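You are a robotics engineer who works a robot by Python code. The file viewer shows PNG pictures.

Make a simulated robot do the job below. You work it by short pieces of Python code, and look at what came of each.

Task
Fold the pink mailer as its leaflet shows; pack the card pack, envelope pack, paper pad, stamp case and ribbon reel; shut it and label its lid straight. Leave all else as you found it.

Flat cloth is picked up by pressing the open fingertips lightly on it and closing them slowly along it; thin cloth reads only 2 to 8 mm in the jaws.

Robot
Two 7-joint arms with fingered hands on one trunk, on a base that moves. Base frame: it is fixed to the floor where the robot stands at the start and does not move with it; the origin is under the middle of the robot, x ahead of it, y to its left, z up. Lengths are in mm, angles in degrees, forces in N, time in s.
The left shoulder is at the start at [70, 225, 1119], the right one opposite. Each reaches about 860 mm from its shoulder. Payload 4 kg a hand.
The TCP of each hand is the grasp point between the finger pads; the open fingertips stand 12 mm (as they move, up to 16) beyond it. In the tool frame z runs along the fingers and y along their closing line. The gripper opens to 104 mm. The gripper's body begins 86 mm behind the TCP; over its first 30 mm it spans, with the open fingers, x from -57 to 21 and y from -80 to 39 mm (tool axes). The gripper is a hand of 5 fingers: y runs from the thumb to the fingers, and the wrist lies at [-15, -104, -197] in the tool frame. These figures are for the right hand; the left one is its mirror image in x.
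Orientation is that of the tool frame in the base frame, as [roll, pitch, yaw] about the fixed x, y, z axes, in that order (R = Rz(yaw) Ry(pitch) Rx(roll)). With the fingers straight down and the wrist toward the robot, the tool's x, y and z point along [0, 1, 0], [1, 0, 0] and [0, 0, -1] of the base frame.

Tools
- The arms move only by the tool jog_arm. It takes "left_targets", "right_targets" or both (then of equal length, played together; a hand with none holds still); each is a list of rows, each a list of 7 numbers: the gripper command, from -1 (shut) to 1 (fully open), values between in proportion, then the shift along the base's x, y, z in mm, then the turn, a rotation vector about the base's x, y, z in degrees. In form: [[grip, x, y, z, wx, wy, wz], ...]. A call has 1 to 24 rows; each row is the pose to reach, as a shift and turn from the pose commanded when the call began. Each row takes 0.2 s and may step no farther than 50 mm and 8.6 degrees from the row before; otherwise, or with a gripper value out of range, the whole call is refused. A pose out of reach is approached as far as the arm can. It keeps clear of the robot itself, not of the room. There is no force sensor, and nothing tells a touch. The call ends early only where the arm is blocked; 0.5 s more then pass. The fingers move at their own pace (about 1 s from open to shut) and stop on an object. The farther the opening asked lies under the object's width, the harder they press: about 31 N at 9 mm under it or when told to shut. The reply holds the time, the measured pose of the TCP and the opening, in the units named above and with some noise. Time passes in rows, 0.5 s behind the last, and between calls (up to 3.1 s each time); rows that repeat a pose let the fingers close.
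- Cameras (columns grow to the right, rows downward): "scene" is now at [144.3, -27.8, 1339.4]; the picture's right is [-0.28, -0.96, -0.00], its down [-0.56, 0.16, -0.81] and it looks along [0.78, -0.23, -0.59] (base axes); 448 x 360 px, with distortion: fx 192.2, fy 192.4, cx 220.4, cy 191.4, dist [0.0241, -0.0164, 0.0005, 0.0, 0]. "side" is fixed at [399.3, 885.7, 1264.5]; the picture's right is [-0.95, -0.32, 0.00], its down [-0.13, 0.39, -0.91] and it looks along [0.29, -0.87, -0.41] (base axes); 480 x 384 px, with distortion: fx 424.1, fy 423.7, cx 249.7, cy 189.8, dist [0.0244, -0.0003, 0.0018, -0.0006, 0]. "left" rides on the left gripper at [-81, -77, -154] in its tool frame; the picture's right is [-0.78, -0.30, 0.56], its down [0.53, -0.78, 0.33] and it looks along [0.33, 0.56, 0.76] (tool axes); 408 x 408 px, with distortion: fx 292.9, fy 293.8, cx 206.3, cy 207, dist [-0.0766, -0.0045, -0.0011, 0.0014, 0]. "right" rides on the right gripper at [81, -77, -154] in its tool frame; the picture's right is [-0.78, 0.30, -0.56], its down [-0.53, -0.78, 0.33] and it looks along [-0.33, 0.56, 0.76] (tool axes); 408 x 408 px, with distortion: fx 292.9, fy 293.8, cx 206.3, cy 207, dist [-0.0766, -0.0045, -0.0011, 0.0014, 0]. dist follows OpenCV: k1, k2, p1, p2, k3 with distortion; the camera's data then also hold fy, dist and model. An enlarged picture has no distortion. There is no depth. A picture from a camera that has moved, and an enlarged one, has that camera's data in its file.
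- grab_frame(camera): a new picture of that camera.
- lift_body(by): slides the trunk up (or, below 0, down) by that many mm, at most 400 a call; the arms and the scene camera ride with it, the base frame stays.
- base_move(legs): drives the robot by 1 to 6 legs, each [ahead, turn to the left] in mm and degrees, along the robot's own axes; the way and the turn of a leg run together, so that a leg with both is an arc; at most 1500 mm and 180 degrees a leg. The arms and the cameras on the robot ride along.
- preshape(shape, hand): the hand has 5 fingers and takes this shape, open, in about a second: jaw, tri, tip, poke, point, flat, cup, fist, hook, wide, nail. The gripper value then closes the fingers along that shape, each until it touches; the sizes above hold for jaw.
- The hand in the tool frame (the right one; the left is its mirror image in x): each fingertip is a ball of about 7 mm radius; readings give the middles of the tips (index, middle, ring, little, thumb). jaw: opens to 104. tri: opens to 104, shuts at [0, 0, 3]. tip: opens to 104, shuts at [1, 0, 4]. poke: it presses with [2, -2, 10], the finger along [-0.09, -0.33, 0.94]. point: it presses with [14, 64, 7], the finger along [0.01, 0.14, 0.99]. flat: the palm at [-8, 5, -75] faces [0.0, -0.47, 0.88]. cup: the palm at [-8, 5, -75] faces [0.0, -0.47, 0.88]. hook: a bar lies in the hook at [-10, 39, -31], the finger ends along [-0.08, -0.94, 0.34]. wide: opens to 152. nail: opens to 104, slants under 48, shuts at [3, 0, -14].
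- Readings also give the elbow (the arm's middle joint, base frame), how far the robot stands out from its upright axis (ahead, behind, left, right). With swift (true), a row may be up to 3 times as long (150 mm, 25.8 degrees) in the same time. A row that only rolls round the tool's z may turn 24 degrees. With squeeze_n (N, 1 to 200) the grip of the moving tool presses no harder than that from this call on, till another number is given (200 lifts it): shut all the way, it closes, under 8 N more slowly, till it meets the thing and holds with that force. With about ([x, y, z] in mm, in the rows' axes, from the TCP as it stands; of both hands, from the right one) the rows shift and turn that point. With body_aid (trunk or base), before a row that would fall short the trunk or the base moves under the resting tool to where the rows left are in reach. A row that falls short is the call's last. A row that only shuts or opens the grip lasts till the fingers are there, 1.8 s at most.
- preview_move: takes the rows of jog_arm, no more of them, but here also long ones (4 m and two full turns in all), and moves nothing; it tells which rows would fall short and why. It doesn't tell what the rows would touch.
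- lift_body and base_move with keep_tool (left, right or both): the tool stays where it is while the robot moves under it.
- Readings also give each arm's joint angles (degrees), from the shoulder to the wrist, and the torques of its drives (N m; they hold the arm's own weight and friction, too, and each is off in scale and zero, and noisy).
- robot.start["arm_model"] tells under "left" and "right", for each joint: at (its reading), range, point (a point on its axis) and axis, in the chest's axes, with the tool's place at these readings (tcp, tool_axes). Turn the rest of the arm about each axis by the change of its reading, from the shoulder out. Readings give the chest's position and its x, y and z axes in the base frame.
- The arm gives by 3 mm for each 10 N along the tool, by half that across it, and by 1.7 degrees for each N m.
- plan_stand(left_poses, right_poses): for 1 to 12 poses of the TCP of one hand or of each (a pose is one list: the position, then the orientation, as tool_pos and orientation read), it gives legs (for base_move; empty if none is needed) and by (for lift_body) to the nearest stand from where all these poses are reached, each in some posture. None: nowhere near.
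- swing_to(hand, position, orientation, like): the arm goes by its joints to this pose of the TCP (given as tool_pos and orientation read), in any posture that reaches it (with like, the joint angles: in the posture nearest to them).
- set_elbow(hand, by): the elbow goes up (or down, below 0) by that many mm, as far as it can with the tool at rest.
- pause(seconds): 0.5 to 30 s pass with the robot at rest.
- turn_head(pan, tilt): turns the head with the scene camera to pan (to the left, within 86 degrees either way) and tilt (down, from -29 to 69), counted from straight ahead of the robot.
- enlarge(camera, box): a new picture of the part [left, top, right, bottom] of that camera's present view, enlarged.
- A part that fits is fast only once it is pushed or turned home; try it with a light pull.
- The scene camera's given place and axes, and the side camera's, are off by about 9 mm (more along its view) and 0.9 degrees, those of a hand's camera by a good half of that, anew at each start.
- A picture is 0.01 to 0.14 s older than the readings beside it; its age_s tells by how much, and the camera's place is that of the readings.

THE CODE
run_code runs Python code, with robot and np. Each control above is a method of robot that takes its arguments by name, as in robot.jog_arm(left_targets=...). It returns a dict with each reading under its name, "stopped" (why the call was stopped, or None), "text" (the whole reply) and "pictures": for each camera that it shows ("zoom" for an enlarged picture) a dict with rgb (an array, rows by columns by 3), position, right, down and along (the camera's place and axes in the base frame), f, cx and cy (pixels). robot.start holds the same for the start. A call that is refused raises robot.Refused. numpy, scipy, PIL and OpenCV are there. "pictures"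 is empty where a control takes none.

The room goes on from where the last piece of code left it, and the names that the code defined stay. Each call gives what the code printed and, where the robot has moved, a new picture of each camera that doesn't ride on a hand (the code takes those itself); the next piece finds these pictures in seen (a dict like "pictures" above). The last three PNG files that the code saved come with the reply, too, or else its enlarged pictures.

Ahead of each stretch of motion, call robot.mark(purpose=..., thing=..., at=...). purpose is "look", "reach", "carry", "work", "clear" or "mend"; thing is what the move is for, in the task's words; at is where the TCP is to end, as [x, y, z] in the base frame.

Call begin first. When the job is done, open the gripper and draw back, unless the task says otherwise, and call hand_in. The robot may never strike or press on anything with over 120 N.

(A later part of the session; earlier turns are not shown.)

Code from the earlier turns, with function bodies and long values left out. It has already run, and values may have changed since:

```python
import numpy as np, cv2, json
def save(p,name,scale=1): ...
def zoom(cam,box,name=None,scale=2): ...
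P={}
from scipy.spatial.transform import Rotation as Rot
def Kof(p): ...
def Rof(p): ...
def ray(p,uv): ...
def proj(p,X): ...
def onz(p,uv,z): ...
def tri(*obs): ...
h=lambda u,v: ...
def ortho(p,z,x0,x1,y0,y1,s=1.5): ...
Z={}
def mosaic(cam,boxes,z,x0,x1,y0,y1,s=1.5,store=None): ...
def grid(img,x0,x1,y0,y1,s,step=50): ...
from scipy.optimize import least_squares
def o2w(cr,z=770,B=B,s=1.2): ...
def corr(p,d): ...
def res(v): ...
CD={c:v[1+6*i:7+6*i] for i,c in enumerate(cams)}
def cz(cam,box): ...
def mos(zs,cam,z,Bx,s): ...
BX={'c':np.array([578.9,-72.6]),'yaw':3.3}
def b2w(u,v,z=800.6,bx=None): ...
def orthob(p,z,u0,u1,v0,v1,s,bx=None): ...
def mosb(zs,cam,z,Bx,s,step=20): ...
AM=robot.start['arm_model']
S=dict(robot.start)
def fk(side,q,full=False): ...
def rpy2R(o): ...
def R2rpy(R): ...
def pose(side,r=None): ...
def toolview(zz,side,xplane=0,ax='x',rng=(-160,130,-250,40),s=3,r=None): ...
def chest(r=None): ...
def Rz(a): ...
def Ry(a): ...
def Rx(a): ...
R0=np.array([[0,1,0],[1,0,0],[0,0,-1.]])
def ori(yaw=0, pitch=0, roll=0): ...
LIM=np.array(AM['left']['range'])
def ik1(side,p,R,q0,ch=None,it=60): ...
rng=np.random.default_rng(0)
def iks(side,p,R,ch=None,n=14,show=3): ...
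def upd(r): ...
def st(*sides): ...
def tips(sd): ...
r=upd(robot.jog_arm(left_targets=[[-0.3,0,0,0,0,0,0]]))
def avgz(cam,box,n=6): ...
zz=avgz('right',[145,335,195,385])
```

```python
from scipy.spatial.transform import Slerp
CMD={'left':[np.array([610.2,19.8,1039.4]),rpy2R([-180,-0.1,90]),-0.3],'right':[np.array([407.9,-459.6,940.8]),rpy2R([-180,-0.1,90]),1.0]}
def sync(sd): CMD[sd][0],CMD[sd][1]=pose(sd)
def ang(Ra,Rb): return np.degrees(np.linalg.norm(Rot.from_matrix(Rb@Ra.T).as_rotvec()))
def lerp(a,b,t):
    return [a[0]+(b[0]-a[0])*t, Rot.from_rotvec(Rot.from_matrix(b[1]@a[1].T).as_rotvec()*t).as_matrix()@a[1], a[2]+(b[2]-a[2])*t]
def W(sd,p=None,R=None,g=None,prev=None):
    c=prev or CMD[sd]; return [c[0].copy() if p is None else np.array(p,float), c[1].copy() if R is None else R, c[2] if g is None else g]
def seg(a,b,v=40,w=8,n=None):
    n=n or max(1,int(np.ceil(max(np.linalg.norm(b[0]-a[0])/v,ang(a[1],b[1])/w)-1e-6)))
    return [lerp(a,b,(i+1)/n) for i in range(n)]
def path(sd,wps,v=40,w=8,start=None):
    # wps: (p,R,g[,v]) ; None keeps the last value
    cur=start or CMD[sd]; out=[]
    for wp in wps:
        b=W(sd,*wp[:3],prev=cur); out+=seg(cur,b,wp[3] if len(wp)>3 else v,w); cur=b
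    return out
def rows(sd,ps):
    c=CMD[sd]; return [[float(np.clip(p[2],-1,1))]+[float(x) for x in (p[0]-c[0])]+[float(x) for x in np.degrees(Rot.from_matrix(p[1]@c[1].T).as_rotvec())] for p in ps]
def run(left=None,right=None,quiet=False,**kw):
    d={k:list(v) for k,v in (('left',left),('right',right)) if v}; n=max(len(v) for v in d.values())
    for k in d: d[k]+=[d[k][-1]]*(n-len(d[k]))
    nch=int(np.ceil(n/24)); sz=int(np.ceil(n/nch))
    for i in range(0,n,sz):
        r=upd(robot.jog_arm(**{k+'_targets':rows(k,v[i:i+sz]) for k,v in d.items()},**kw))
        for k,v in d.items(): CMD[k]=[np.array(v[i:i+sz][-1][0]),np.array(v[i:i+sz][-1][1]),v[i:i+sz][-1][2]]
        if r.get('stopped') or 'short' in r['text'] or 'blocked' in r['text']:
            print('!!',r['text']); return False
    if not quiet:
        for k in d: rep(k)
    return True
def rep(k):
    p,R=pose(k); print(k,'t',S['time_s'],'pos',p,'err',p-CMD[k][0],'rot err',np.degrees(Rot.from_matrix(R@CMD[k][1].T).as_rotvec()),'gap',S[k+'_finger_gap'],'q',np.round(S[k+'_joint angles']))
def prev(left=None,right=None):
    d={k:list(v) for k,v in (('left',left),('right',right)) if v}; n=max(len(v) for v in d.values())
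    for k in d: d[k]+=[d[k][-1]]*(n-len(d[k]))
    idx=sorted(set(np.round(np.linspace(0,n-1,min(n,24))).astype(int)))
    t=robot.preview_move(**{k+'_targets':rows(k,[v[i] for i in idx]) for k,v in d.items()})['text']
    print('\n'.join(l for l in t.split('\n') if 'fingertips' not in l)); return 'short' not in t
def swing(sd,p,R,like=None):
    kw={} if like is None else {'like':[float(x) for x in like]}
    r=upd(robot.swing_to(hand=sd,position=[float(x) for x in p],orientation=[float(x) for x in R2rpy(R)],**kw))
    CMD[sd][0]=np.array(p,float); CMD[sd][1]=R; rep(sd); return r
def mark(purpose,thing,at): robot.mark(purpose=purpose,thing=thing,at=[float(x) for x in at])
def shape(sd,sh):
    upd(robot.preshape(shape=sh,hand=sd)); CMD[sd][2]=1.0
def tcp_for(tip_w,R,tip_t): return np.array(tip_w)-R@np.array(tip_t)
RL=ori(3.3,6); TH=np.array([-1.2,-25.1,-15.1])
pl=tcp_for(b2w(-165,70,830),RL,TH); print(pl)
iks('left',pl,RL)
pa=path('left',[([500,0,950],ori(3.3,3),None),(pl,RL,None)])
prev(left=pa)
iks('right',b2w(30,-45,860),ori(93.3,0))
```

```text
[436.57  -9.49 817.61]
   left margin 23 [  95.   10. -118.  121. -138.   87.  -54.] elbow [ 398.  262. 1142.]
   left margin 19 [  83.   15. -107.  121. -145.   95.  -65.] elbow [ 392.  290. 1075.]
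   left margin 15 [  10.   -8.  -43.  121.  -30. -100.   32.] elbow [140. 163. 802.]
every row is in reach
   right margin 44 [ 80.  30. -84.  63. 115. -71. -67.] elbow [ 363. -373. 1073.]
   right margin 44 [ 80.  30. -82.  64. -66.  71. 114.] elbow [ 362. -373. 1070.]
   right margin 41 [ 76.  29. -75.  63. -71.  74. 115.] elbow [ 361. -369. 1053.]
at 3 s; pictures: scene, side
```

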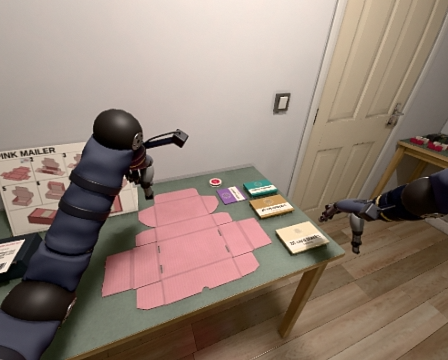

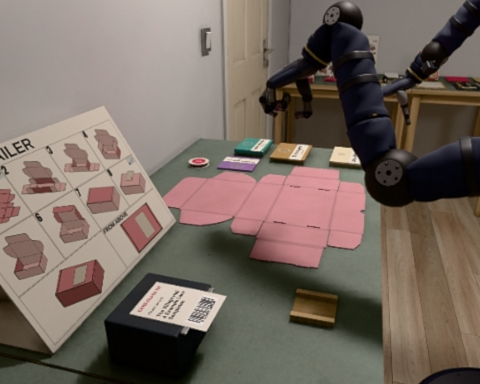

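```python
r=upd(robot.lift_body(by=100)); sync('left'); sync('right')
pa=path('left',[(pl+[0,0,15],RL,None)],v=45)
if prev(left=pa): run(left=pa)
mark('reach','base of the pink mailer',b2w(30,-45,850))
o=iks('right',b2w(30,-45,850),ori(93.3,0))
swing('right',b2w(30,-45,850),ori(93.3,0),like=[65,28,-75,55,105,-60,-70])
st()
for c in ('left','right'):
    P[c]=corr(robot.grab_frame(camera=c)['pictures'][c],CD[c])
save(P['left'],'a.png',2); save(P['right'],'b.png',2)
```

```text
every row is in reach
left t 6.4 pos [435.1  -9.6 834.8] err [-1.47 -0.11  2.19] rot err [-0.31  0.08 -0.1 ] gap 36.8 q [ 38.  17. -77. 114.  -2. -98.  80.]
   right margin 39 [ 59.  22. -58.  54.  91. -76. -74.] elbow [ 344. -332. 1070.]
   right margin 37 [ 57.  21. -52.  54.  87. -78. -74.] elbow [ 341. -326. 1060.]
   right margin 37 [ 57.  21. -52.  54.  87. -78. -74.] elbow [ 341. -326. 1060.]
STOPPED: stopped (right hand): the arm was blocked; the commanded pose is now the measured one
right t 10.0 pos [ 576.1 -266.5  818. ] err [ -35.34 -150.7   -32.  ] rot err [  5.33   7.42 -53.13] gap 96.6 q [ 54.  52. -73.  80.  95. -40. -25.]
left [433.8, -8.0, 835.5] [174.0, 0.4, 93.1] gap 36.8 nail q [37.0, 19.3, -76.6, 115.1, -1.7, -96.5, 80.3] elbow [264.7, 313.9, 967.8]
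right [576.1, -266.5, 818.0] [178.1, -8.6, 130.2] gap 96.6 jaw q [54.5, 52.5, -73.3, 79.5, 94.8, -40.2, -24.6] elbow [247.4, -477.0, 1096.8]
at 10 s; pictures: scene, side, a.png, b.png
```

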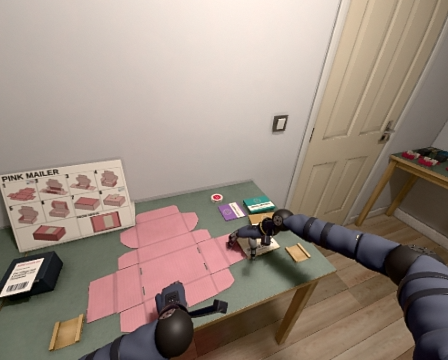

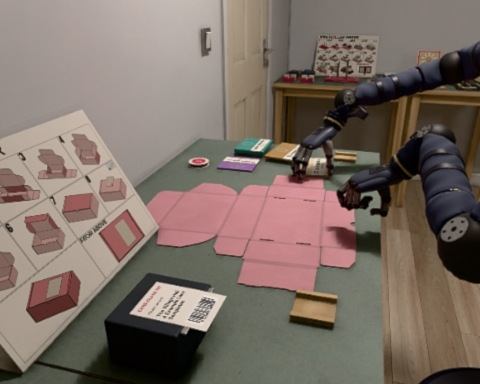

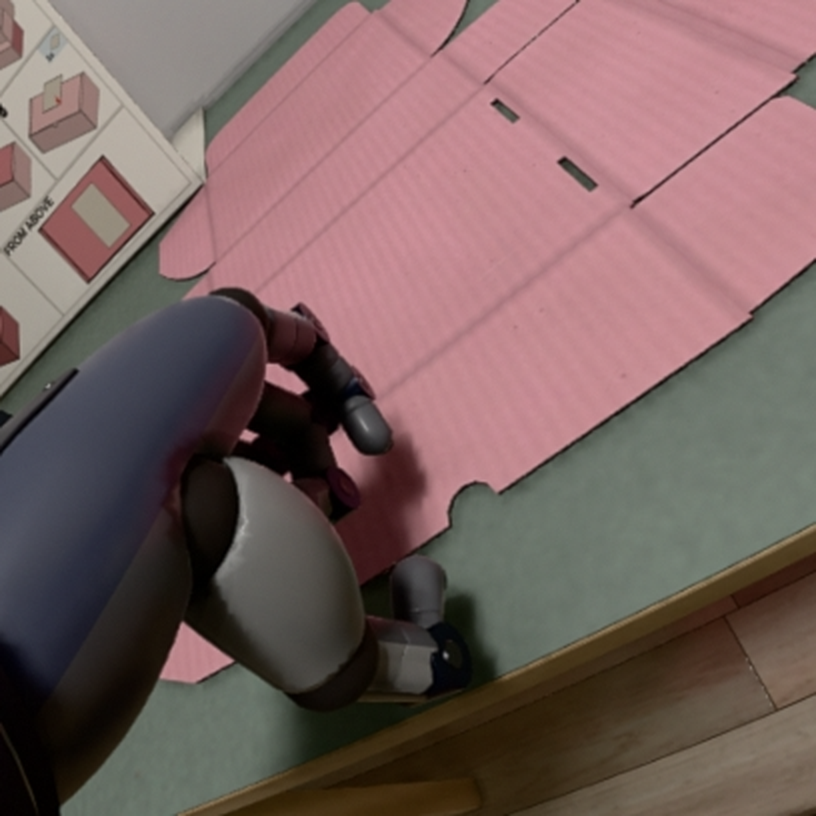

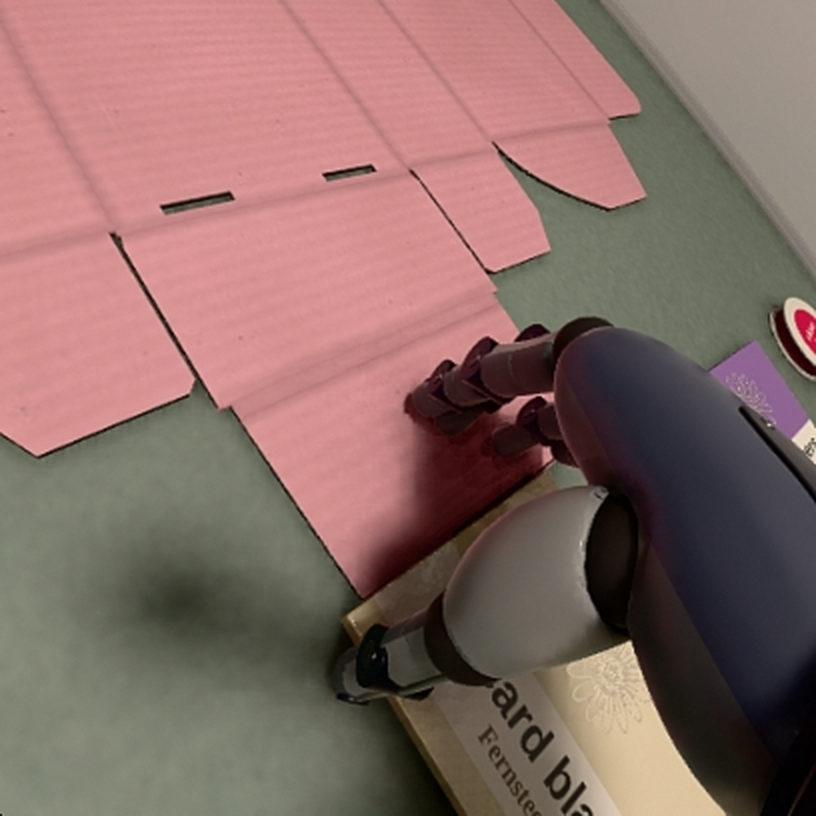

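```python
print(S['text'])
zoom('scene',[200,180,330,290],'a.png',2)
zoom('side',[250,120,380,200],'b.png',2)
zoom('side',[60,130,260,300],'c.png',2)
```

```text
time_s: 10.0
left_tool_pos: [433.8, -8.0, 835.5]
left_orientation: [174.0, 0.4, 93.1]
left_finger_gap: 36.8
left_shape: nail
left_fingertips: [[-1.1, 26.1, -14.1], [8.9, -3.8, -46.7], [24.8, -6.8, -54.4], [36.2, -8.0, -61.6], [-1.2, -25.1, -15.1]]
left_joint angles: [37.0, 19.3, -76.6, 115.1, -1.7, -96.5, 80.3]
left_joint torques: [13.36, -1.3, 4.14, 4.21, -0.64, 0.2, -0.17]
left_elbow: [264.7, 313.9, 967.8]
right_tool_pos: [576.1, -266.5, 818.0]
right_orientation: [178.1, -8.6, 130.2]
right_finger_gap: 96.6
right_shape: jaw
right_fingertips: [[5.7, 53.9, 4.3], [-6.8, 54.4, 4.9], [-31.3, 55.8, 0.0], [-43.2, 55.0, -18.2], [-1.1, -51.0, 4.0]]
right_joint angles: [54.5, 52.5, -73.3, 79.5, 94.8, -40.2, -24.6]
right_joint torques: [13.03, 2.93, 6.19, 2.26, 0.31, 1.0, 0.17]
right_elbow: [247.4, -477.0, 1096.8]
trunk travel left (down, up): [-715.0, 225.0]
robot x, y, heading: [-0.7, -2.7, -0.1]
stands out: [659.0, 270.0, 371.0, 555.0]
chest position: [-2.2, -11.0, 1218.6]
chest axes: [[1.0, -0.0034, 0.002], [0.0034, 1.0, 0.0085], [-0.0021, -0.0085, 1.0]]
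head pan, tilt: [-16.4, 35.8]
stopped (right hand): the arm was blocked; the commanded pose is now the measured one
at 10 s; pictures: a.png, b.png, c.png
```

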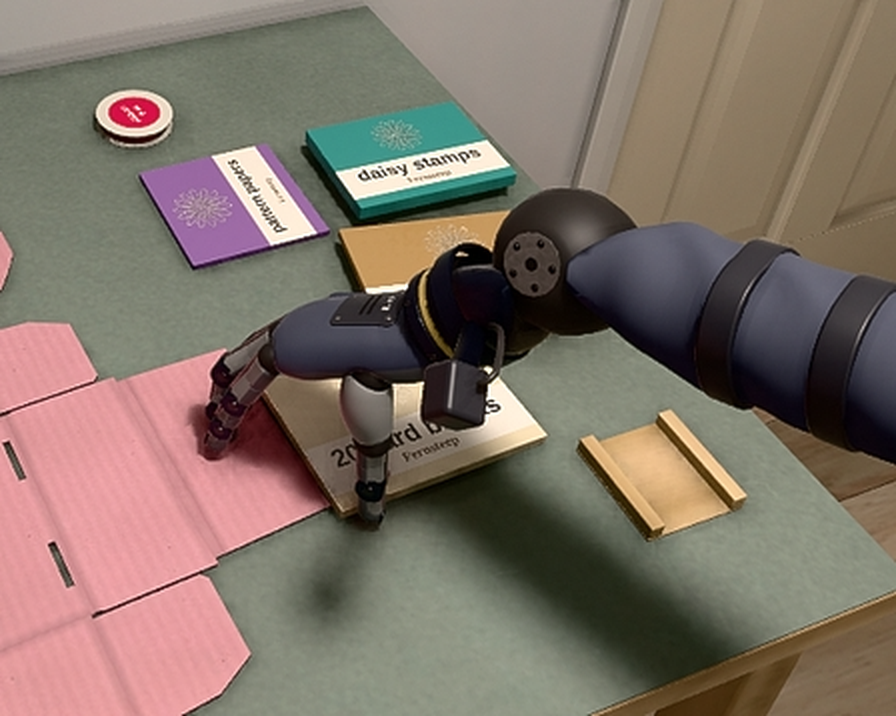

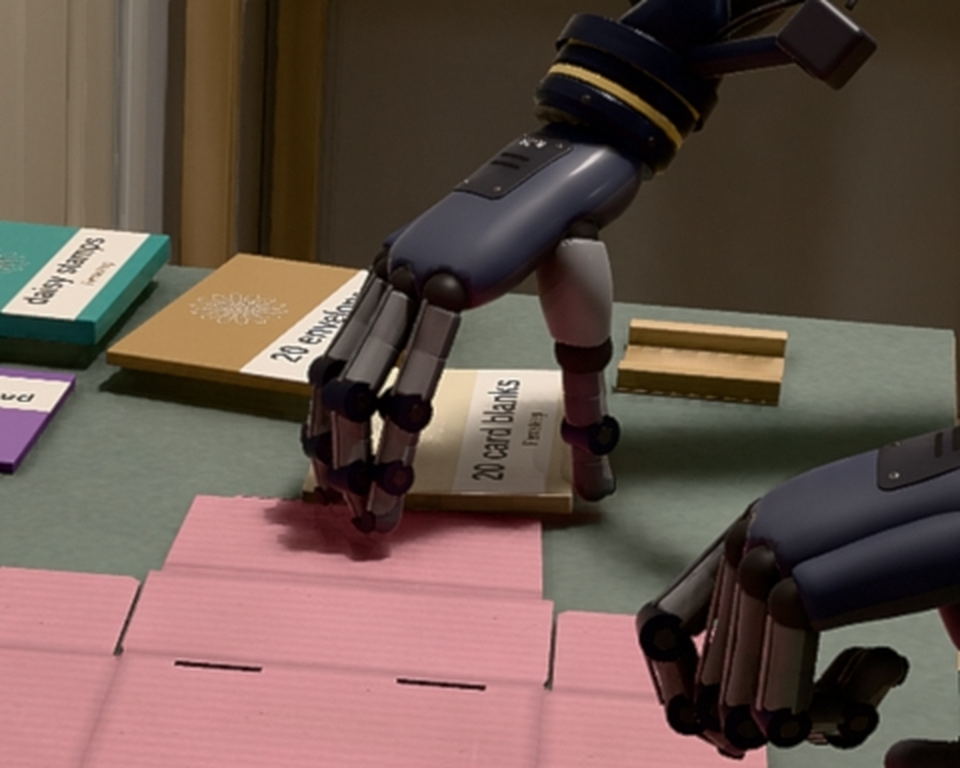

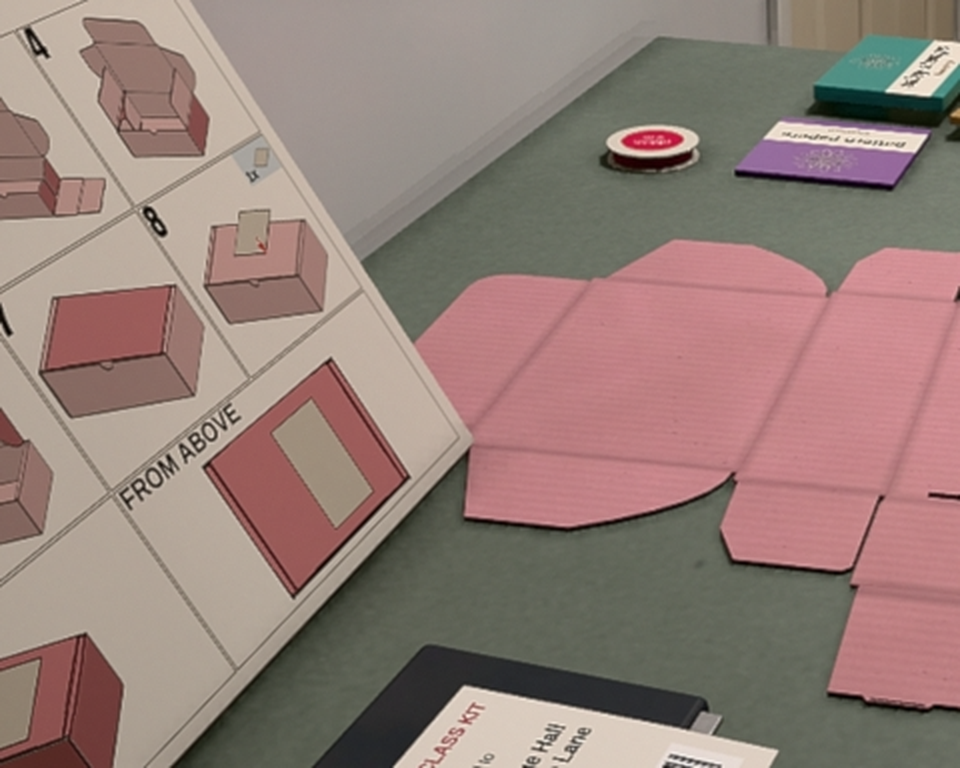

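```python
sync('right'); p,R=pose('right')
mark('mend','hand off the card pack',p+[0,0,90])
run(right=path('right',[(p+[-2,0,15],None,1,15),(p+[-2,0,90],None,1,40)]))
print(S['chest position'],S['chest axes'],S['robot x, y, heading'])
B3=(330,1100,-580,640)
Z['s2']=[zoom('scene',[x,y,x+120,y+96]) for x in (0,110,220) for y in (150,210,264)]
save(grid(mos(Z['s2'],'scene',800.6,B3,1.1),*B3,1.1),'a.png')
old=corr(P['side'],CD['side']); new=corr(robot.grab_frame(camera='side')['pictures']['side'],CD['side'])
save(np.hstack([old['rgb'][80:,:240],new['rgb'][80:,:240]]),'b.png',3)
```

```text
right t 12.1 pos [ 573.3 -270.9  904.6] err [-0.8 -4.4 -3.4] rot err [-0.06  0.99  0.92] gap 96.1 q [ 61.  58. -71.  87.  97. -50. -20.]
[0.8, -0.6, 1221.8] [[1.0, -0.0076, -0.0002], [0.0076, 1.0, 0.0004], [0.0002, -0.0004, 1.0]] [-0.6, -2.7, -0.3]
at 15 s; pictures: scene, side, a.png, b.png
```

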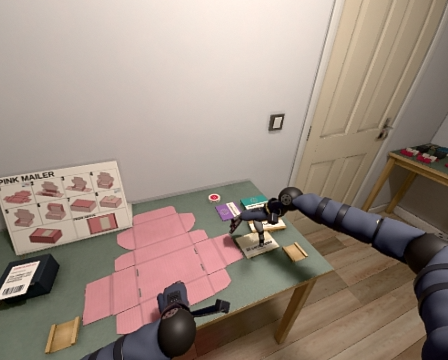

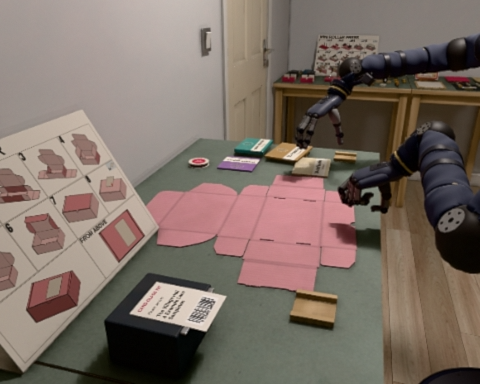

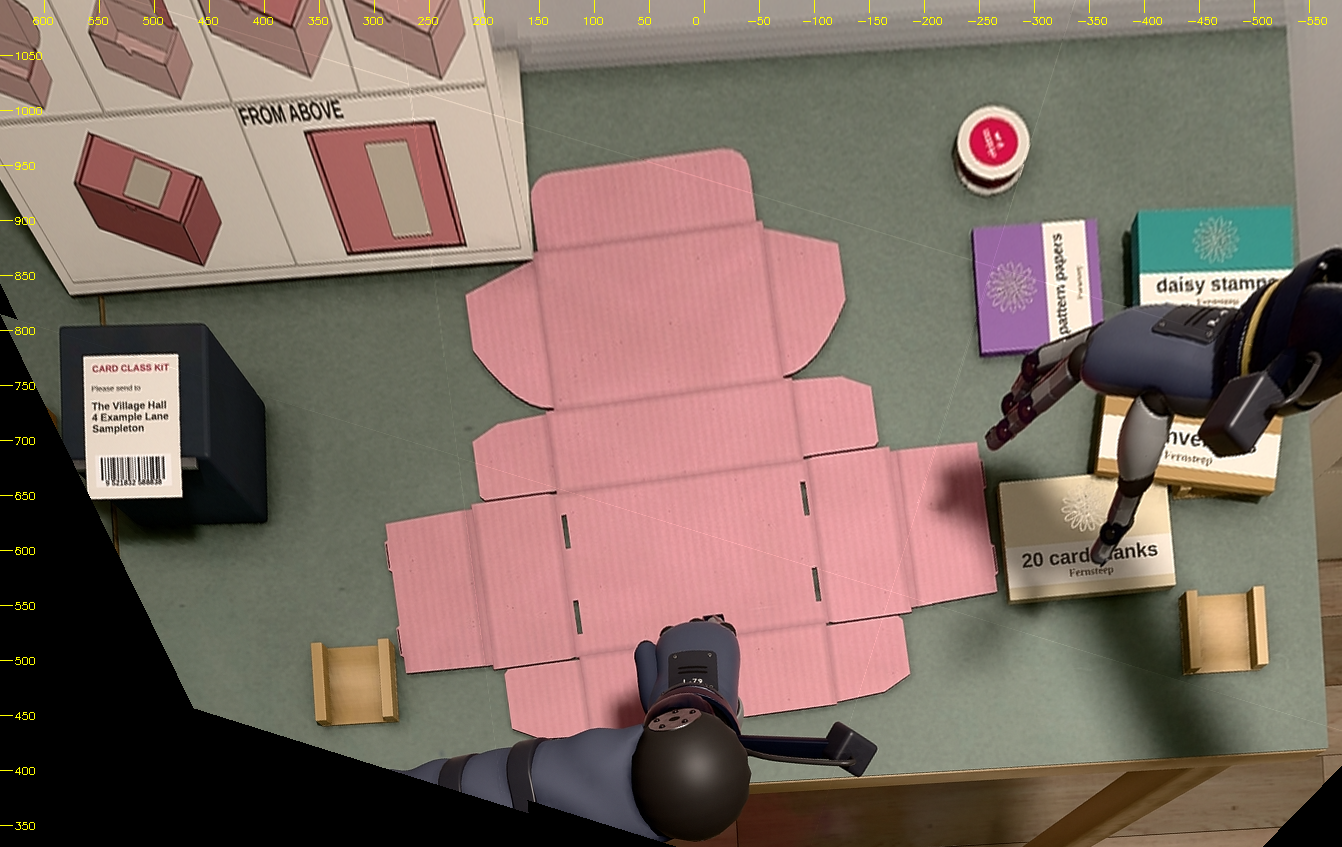

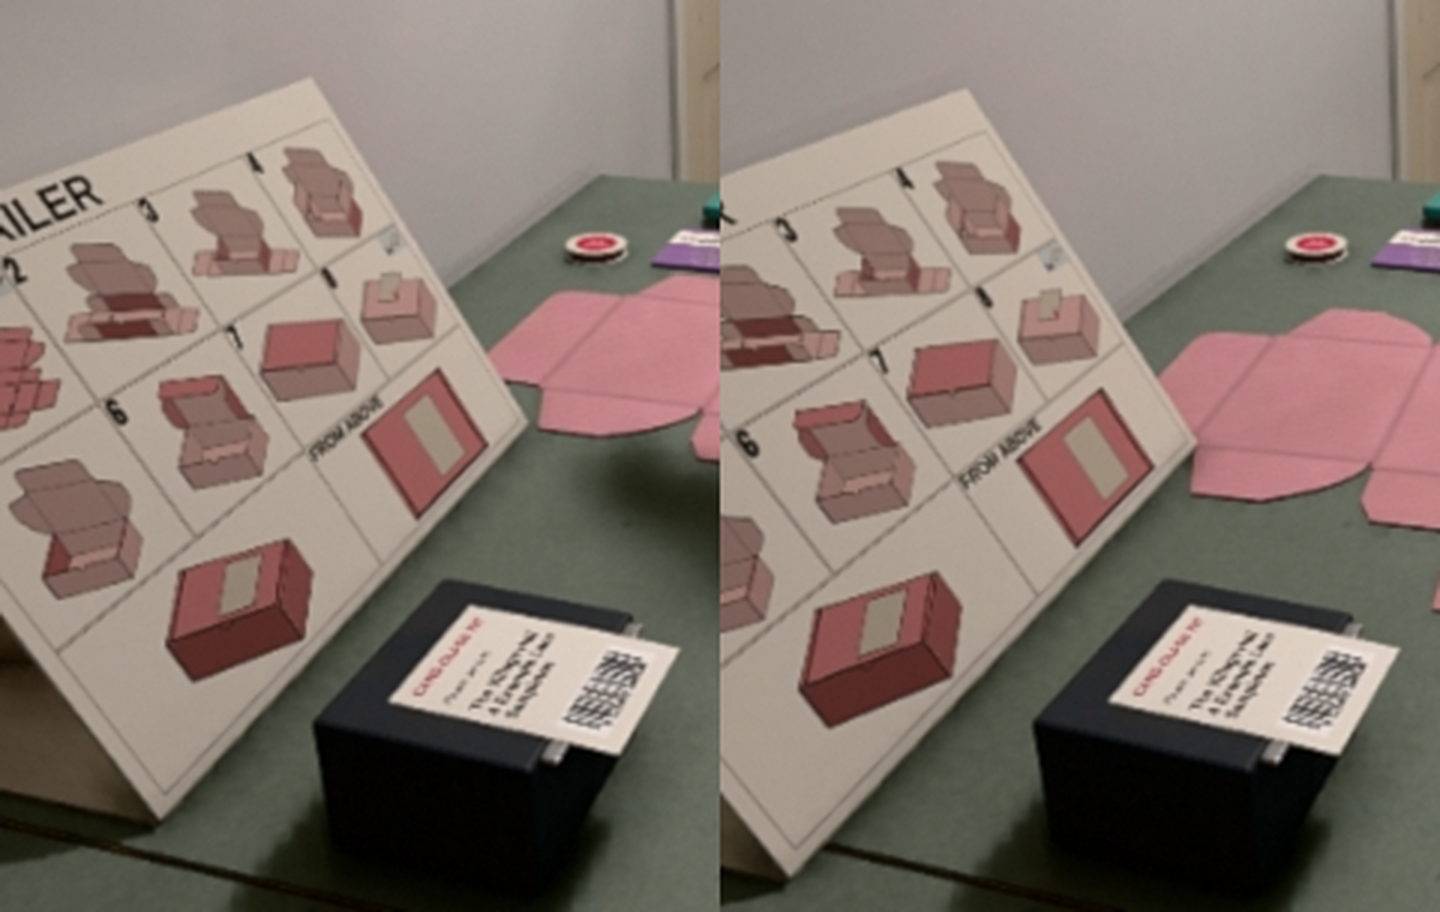

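```python
ZT=800.6
def mir(pl): return [(u,-v) for u,v in pl]
ear=[(77.5,113),(147.5,113),(144.5,158),(132,183),(81,183),(77.5,179)]
lf=[(152,105.5),(288,105.5),(265,171),(214,171),(182,151),(163,132),(155,119)]
PAN={'base':(None,None,[(-74.5,-116),(74.5,-116),(74.5,116),(-74.5,116)]),
'F':('base',((-74.5,0),(0,1)),[(-74.5,-113),(-149.5,-113),(-149.5,-11),(-142,-8),(-138.5,0),(-142,8),(-149.5,11),(-149.5,113),(-74.5,113)]),
'B':('base',((74.5,0),(0,-1)),[(74.5,-113),(150,-113),(150,113),(74.5,113)]),
'eFL':('F',((0,113),(1,0)),[(-u,v) for u,v in ear]),'eFR':('F',((0,-113),(-1,0)),[(-u,-v) for u,v in ear]),
'eBL':('B',((0,113),(1,0)),ear),'eBR':('B',((0,-113),(-1,0)),mir(ear)),
'lid':('B',((150,0),(0,-1)),[(150,-105.5),(295.5,-105.5),(295.5,105.5),(150,105.5)]),
'tuck':('lid',((295.5,0),(0,-1)),[(295.5,-100),(345,-100),(359,-94),(365,-80),(365,80),(359,94),(345,100),(295.5,100)]),
'fL':('lid',((0,105.5),(1,0)),lf),'fR':('lid',((0,-105.5),(-1,0)),mir(lf))}
inn=[(-71.5,198),(71.5,198),(69,271),(54,271),(52,274),(27,274),(25,271),(-25,271),(-27,274),(-52,274),(-54,271),(-69,271)]
for s_,sg in (('L',1),('R',-1)):
    m=(lambda x:x) if sg>0 else mir
    PAN['o'+s_]=('base',((0,116*sg),(sg,0)),m([(-76,116),(76,116),(76,191.5),(-76,191.5)]))
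    PAN['s'+s_]=('o'+s_,((0,191.5*sg),(sg,0)),m([(-71.5,191.5),(71.5,191.5),(71.5,198),(-71.5,198)]))
    PAN['i'+s_]=('s'+s_,((0,198*sg),(sg,0)),m(inn))
A={k:0. for k in PAN}
HZ=-1.5
def panT(n,A):
    par,h,_=PAN[n]
    if par is None: return np.eye(3),np.zeros(3)
    R,t=panT(par,A); p=np.array([*h[0],HZ]); Ri=Rot.from_rotvec(np.array([*h[1],0.])*np.radians(A[n])).as_matrix()
    return R@Ri,R@(p-Ri@p)+t
def pp(n,uvw,A_=None,bx=None):
    R,t=panT(n,{**A,**(A_ or {})}); x=np.atleast_2d(np.array(uvw,float))
    if x.shape[1]==2: x=np.c_[x,np.zeros(len(x))]
    x=x@R.T+t; o=b2w(x[:,0],x[:,1],x[:,2]+ZT,bx).T
    return o[0] if np.ndim(uvw)==1 else o
def w2b(X,bx=None):
    bx=bx or BX; return (np.array(X)-np.r_[bx['c'],ZT])@Rz(bx['yaw'])
def over(p,A_=None,sc=2,bx=None,only=None,pts=None,gam=1):
    img=cv2.resize(np.ascontiguousarray(p['rgb']),None,fx=sc,fy=sc,interpolation=cv2.INTER_CUBIC)
    if gam!=1: img=(255*(img/255.)**gam).astype(np.uint8)
    for n in (PAN if only is None else only):
        X=pp(n,PAN[n][2],A_,bx); X=np.vstack([np.linspace(X[i],X[(i+1)%len(X)],8) for i in range(len(X))])
        d=(X-p['position'])@Rof(p).T; ok=(d[:,2]>20)&(np.hypot(d[:,0],d[:,1])<1.5*d[:,2])
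        uv=np.clip((proj(p,X)+.5)*sc-.5,-1e4,1e4)
        for i in range(len(X)-1):
            if ok[i] and ok[i+1]: cv2.line(img,tuple(int(x*16) for x in uv[i]),tuple(int(x*16) for x in uv[i+1]),(0,255,255),1,cv2.LINE_AA,4)
    for X in (pts if pts is not None else []):
        u=(proj(p,X)[0]+.5)*sc-.5; r_=7*p['f']*sc/((X-p['position'])@Rof(p)[2])
        if r_>0: cv2.circle(img,(int(u[0]),int(u[1])),int(r_),(0,255,0),1,cv2.LINE_AA)
    return img
def cam(c): return corr(robot.grab_frame(camera=c)['pictures'][c],CD[c])
def fitbx(uv_xy):
    a=np.array([k for k,_ in uv_xy],float); b=np.array([k[:2] for _,k in uv_xy],float)
    f=lambda x:(b2w(a[:,0],a[:,1],np.zeros(len(a)),{'c':x[:2],'yaw':x[2]}).T[:,:2]-b).ravel()
    s=least_squares(f,[*BX['c'],BX['yaw']]); print('fit',s.x,'res',np.abs(s.fun).max()); return {'c':s.x[:2],'yaw':s.x[2]}
g=lambda c,r:o2w((c,r),B=B3,s=1.1)
BX=fitbx([((39.3,109.4),g(566,531)),((-39.3,109.4),g(578,617)),((39.3,-109.4),g(805,498)),((-39.3,-109.4),g(817,584))])
save(over(cam('left')),'a.png'); save(over(cam('right')),'b.png'); save(over(cz('side',[140,160,380,300])),'c.png')
```

```text
fit [593.18  11.36   7.87] res 0.3397856294961059
at 18 s; pictures: a.png, b.png, c.png
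```

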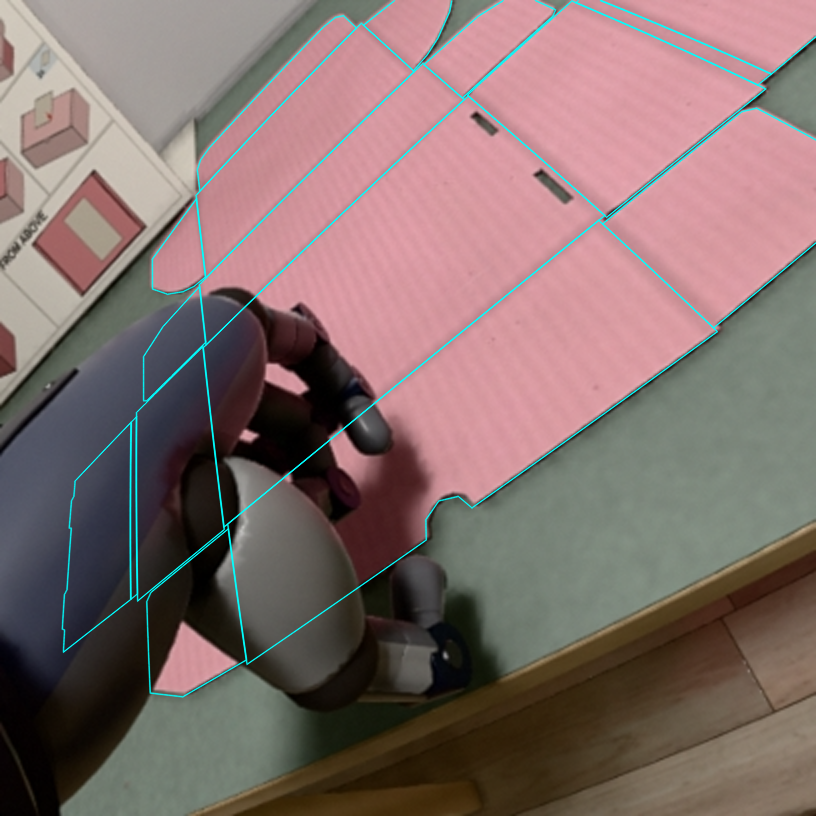

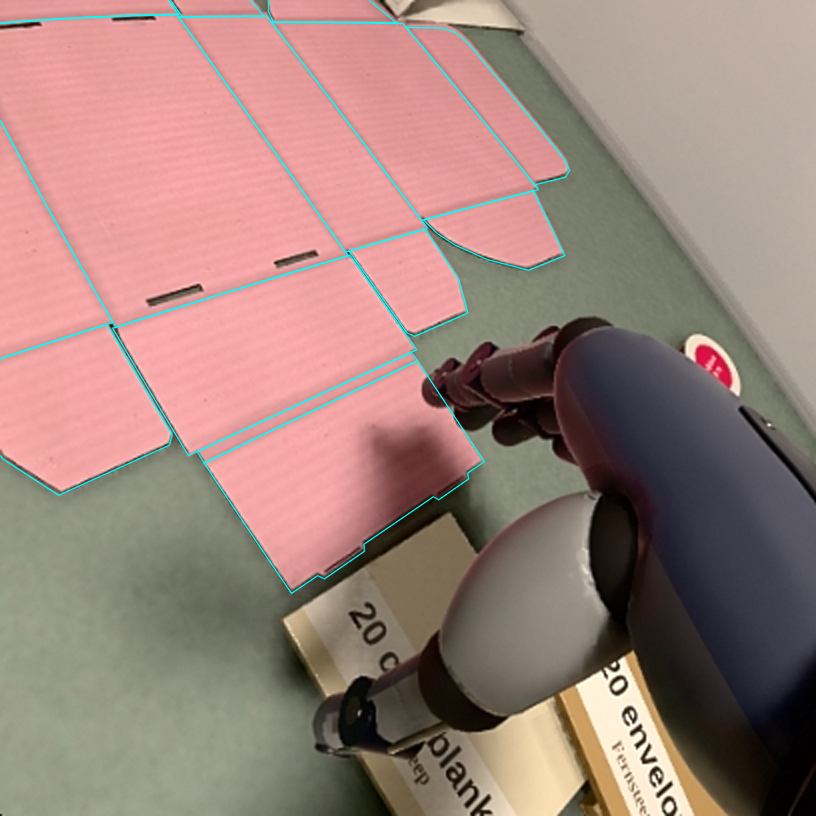

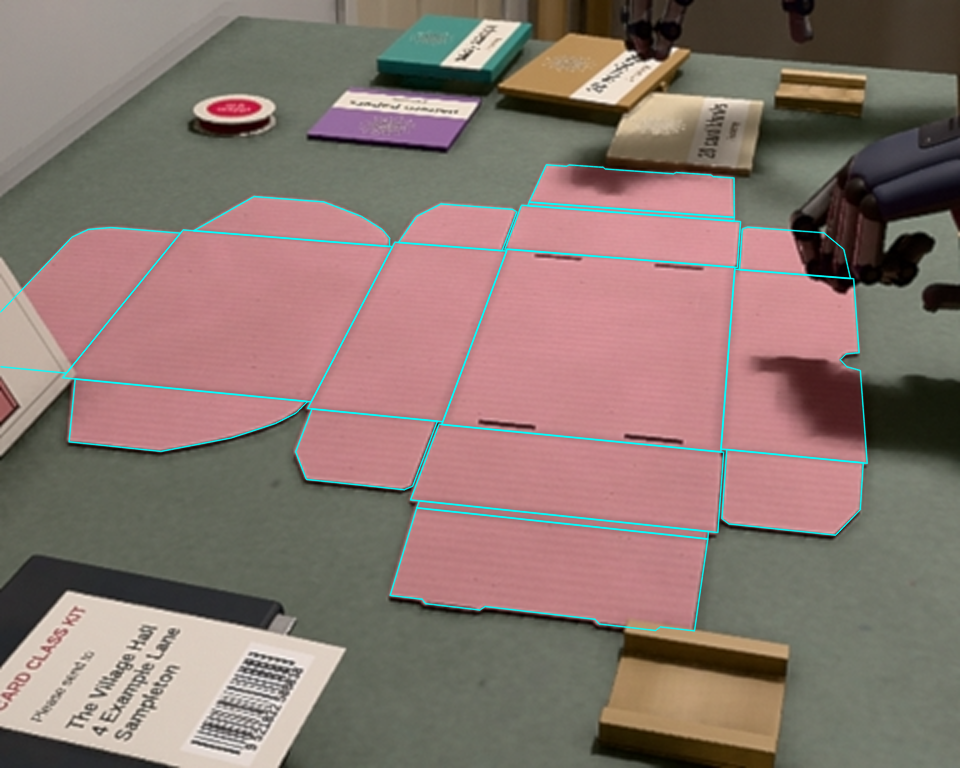

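```python
print(S['right_fingertips'],S['left_fingertips'])
RH=ori(80,0); ph=b2w(35,-45,830)
pr=path('right',[(b2w(30,-120,880),ori(68,0),1),(ph,RH,1)])
RL=ori(BX['yaw'],6); pl=tcp_for(b2w(-164,65,820),RL,TH)
pa=path('left',[(pl,RL,None)],v=20)
mark('reach','base and front wall of the pink mailer',ph)
if prev(left=pa,right=pr): run(left=pa,right=pr)
print(S['right_fingertips'],S['left_fingertips']); print(w2b(tips('right')),w2b(tips('left')))
save(over(cam('left')),'a.png'); save(over(cam('right')),'b.png')
```

```text
[[6.0, 59.5, 3.4], [-10.6, 58.3, 3.2], [-26.9, 60.5, 0.2], [-42.4, 56.0, -19.0], [-0.3, -59.2, 0.8]] [[-1.1, 26.1, -14.1], [8.9, -3.8, -46.7], [24.8, -6.8, -54.4], [36.2, -8.0, -61.6], [-1.2, -25.1, -15.1]]
every row is in reach
left t 21.1 pos [447.2  56.  811.1] err [-0.75 -2.12  3.49] rot err [-0.1  -0.01 -0.47] gap 36.8 q [ 35.  27. -75. 115.  -2. -92.  83.]
right t 21.1 pos [631.3 -33.  827.7] err [-2.71 -4.58 -2.3 ] rot err [-0.71  1.23  1.01] gap 96.1 q [ 64.  13. -73.  46.  96. -60. -60.]
[[6.0, 59.5, 3.4], [-10.6, 58.3, 3.2], [-26.9, 60.5, 0.2], [-42.4, 56.0, -19.0], [-0.3, -59.2, 0.8]] [[-1.1, 26.1, -14.1], [8.9, -3.8, -46.7], [24.8, -6.8, -54.4], [36.2, -8.0, -61.6], [-1.2, -25.1, -15.1]]
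[[  43.11    9.48   22.88]
 [  58.65    3.52   22.78]
 [  74.96    0.92   25.43]
 [  88.92   -7.7    44.4 ]
 [  14.79 -105.91   27.22]] [[-114.02   62.93   27.25]
 [-147.08   73.26   56.53]
 [-150.74   89.2    63.85]
 [-152.59  100.63   70.86]
 [-165.04   63.25   22.9 ]]
at 22 s; pictures: scene, side, a.png, b.png
```

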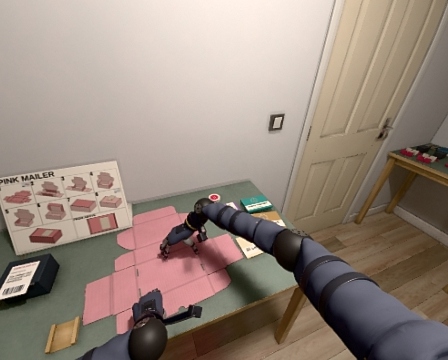

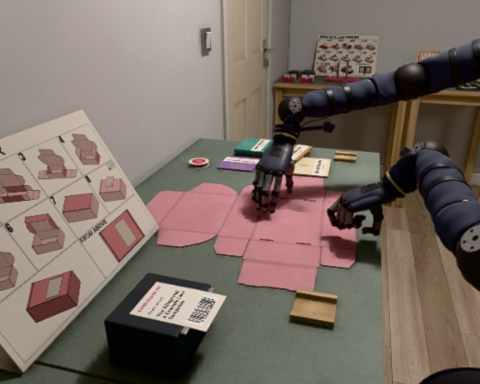

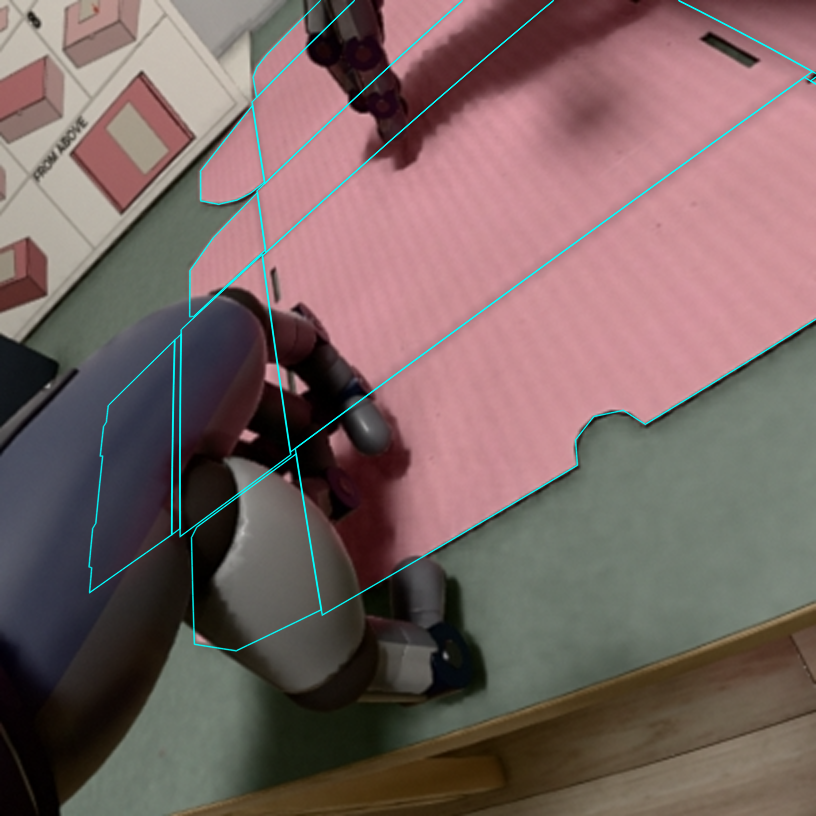

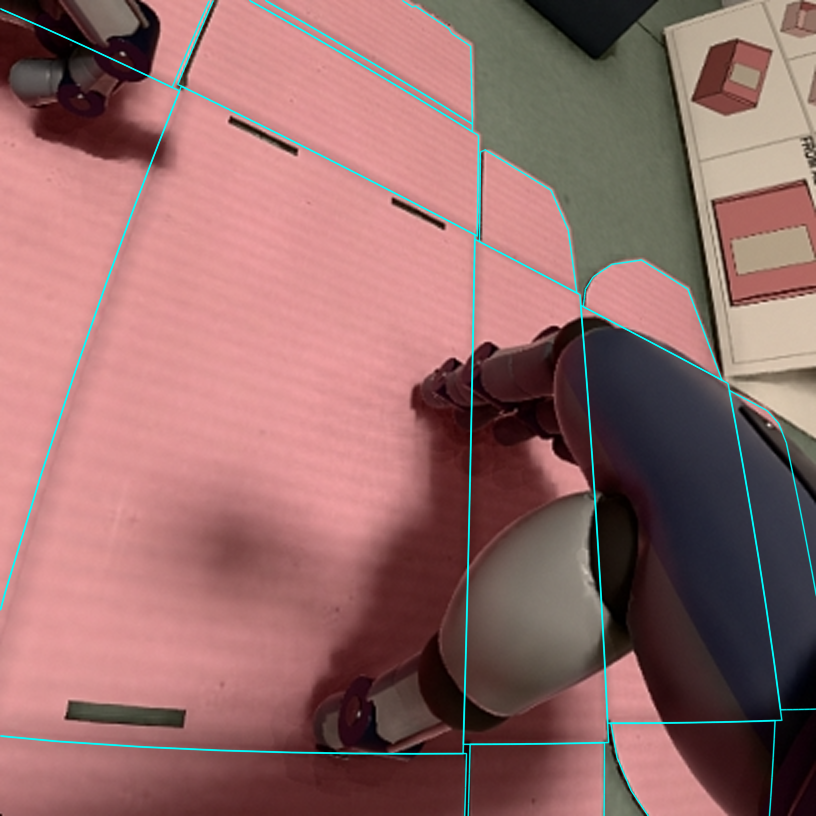

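```python
sync('left'); sync('right')
RH=ori(80,1.2); ph=b2w(32,-42,ZT+7.3+2.2-5)
pr=path('right',[(ph+[0,0,9],RH,1,12),(ph,RH,1,4)])
RL=ori(BX['yaw'],5.5); pl=tcp_for(b2w(-158,65,ZT-3+8.8-1.0),RL,TH)
pa=path('left',[(pl+[0,0,5],RL,None,12),(pl,RL,None,3)])
mark('reach','base and front wall of the pink mailer',ph)
run(left=pa,right=pr)
print(S['right_fingertips'],S['left_fingertips']); print(w2b(tips('right')),w2b(tips('left'))); print(S['right_joint torques'],S['chest position'])
def zat(c,X,half,name=None,sc=2,A_=None,ov=True,pts=None,gam=1):
    p=cam(c); u=proj(p,X)[0]; hw=half*p['f']/((np.array(X)-p['position'])@Rof(p)[2]); H,Wd=p['rgb'].shape[:2]; hh=hw*H/Wd
    z=cz(c,[max(0,u[0]-hw),max(0,u[1]-hh),min(Wd,u[0]+hw),min(H,u[1]+hh)])
    if name: save(over(z,A_,sc,only=None if ov else [],pts=pts,gam=gam),name)
    return z
zat('left',tips('left')[4],35,'a.png'); zat('side',tips('left')[4],80,'b.png',gam=.7)
```

```text
left t 23.4 pos [451.8  56.7 794. ] err [-1.99 -2.22  1.22] rot err [-0.42  0.14  0.13] gap 36.6 q [ 34.  27. -75. 112.  -2. -89.  83.]
right t 23.4 pos [631.  -24.9 811.2] err [0.37 0.96 6.1 ] rot err [ 0.49 -0.7  -0.2 ] gap 95.3 q [ 62.  12. -73.  46.  98. -55. -62.]
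[[6.0, 59.5, 3.4], [-11.1, 58.3, 3.6], [-26.9, 60.5, 0.2], [-42.4, 56.0, -19.0], [-0.2, -59.6, 0.4]] [[-1.1, 25.3, -13.9], [8.9, -3.8, -46.7], [24.8, -6.8, -54.4], [36.2, -8.0, -61.6], [-1.1, -26.4, -15.3]]
[[ 45.29  17.39   9.01]
 [ 61.18  10.95   8.95]
 [ 76.81   8.05  12.58]
 [ 89.77  -1.54  31.79]
 [ 14.23 -97.79   8.33]] [[-109.93   63.34    9.58]
 [-141.96   73.47   39.49]
 [-145.69   89.42   46.76]
 [-147.58  100.86   53.74]
 [-161.54   63.2     6.2 ]]
[11.17, -0.02, 0.88, 0.9, -0.56, 0.17, -0.06] [-2.0, 0.3, 1221.4]
at 25 s; pictures: scene, side, a.png, b.png
```

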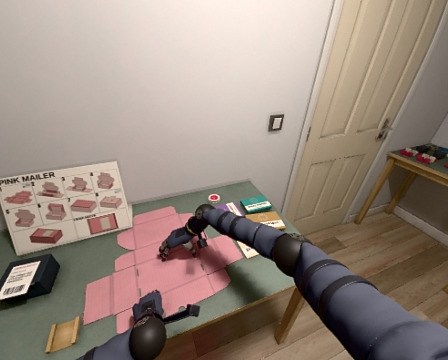

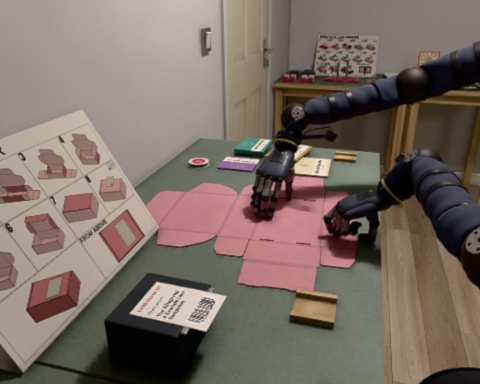

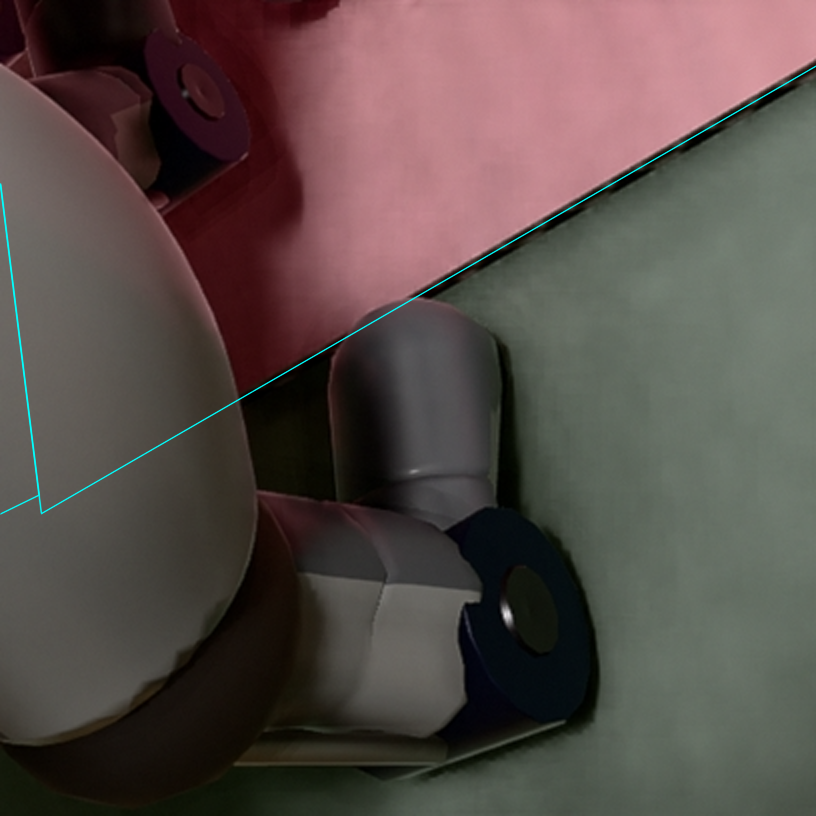

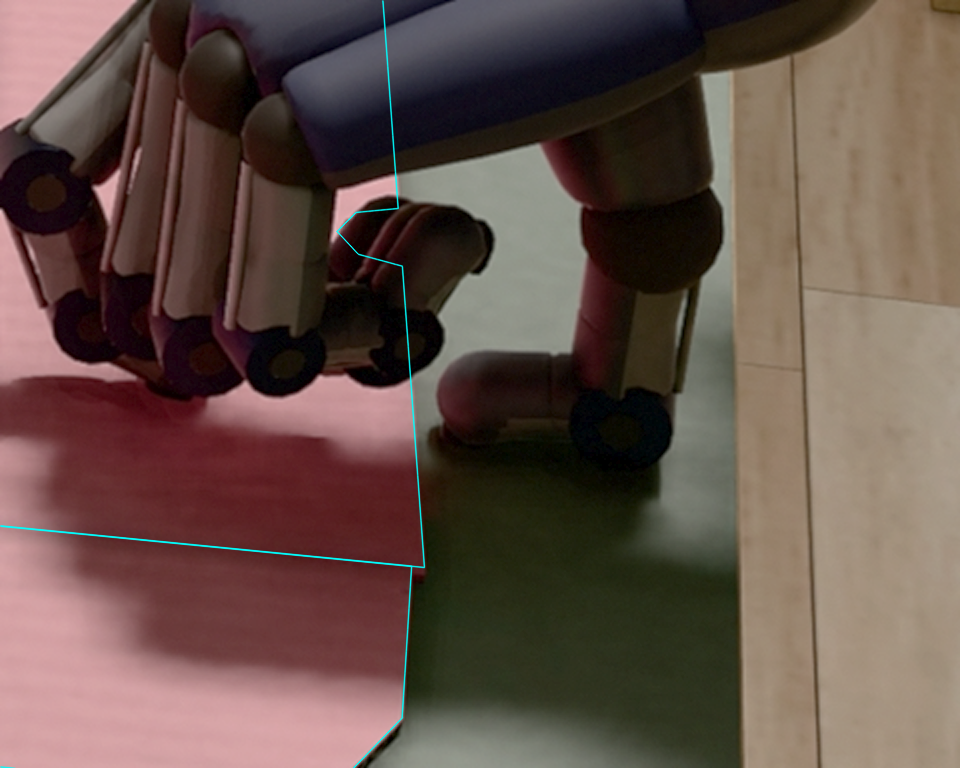

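```python
ZT=801.6
def dvec(du,dv,dz): return Rz(BX['yaw'])@np.array([du,dv,dz],float)
p0=CMD['left'][0].copy(); tb=w2b(tips('left')[4]); print(tb)
nail_u=tb[0]+4.8
ps=[]
def rel(du,dz,R=None,g=None): return W('left',p0+dvec(du,0,dz),R,g)
Rr=72.0
d0=(-74.5-Rr)-nail_u
ps+=[rel(d0*.6,0),rel(d0*.9,0),rel(d0,0),rel(d0,0)]
for th in (1.5,3.5,6,9,13,17,21,25):
    t=np.radians(th); ps.append(rel(d0+Rr*(1-np.cos(t)),Rr*np.sin(t)+min(1,th/4)))
mark('work','front wall of the pink mailer',ps[-1][0])
run(left=ps); print(w2b(tips('left')[[0,4]]),S['left_fingertips'][4]); rep('right')
zat('left',tips('left')[4],60,'a.png',A_={'F':25}); zat('side',tips('left')[4],110,'b.png',gam=.7,A_={'F':25})
```

```text
[-161.54   63.2     5.2 ]
left t 28.1 pos [470.5  60.9 821.3] err [-0.11 -0.35 -2.9 ] rot err [-0.32  0.16  0.03] gap 36.1 q [ 37.  27. -73. 113.   2. -91.  81.]
[[ -90.83   64.87   35.88]
 [-142.35   64.72   32.61]] [-1.2, -26.3, -15.4]
right t 28.1 pos [632. -27. 813.] err [ 1.37 -1.14  7.9 ] rot err [ 0.49 -0.7   0.  ] gap 95.4 q [ 62.  12. -73.  46.  97. -56. -62.]
at 29 s; pictures: scene, side, a.png, b.png
```

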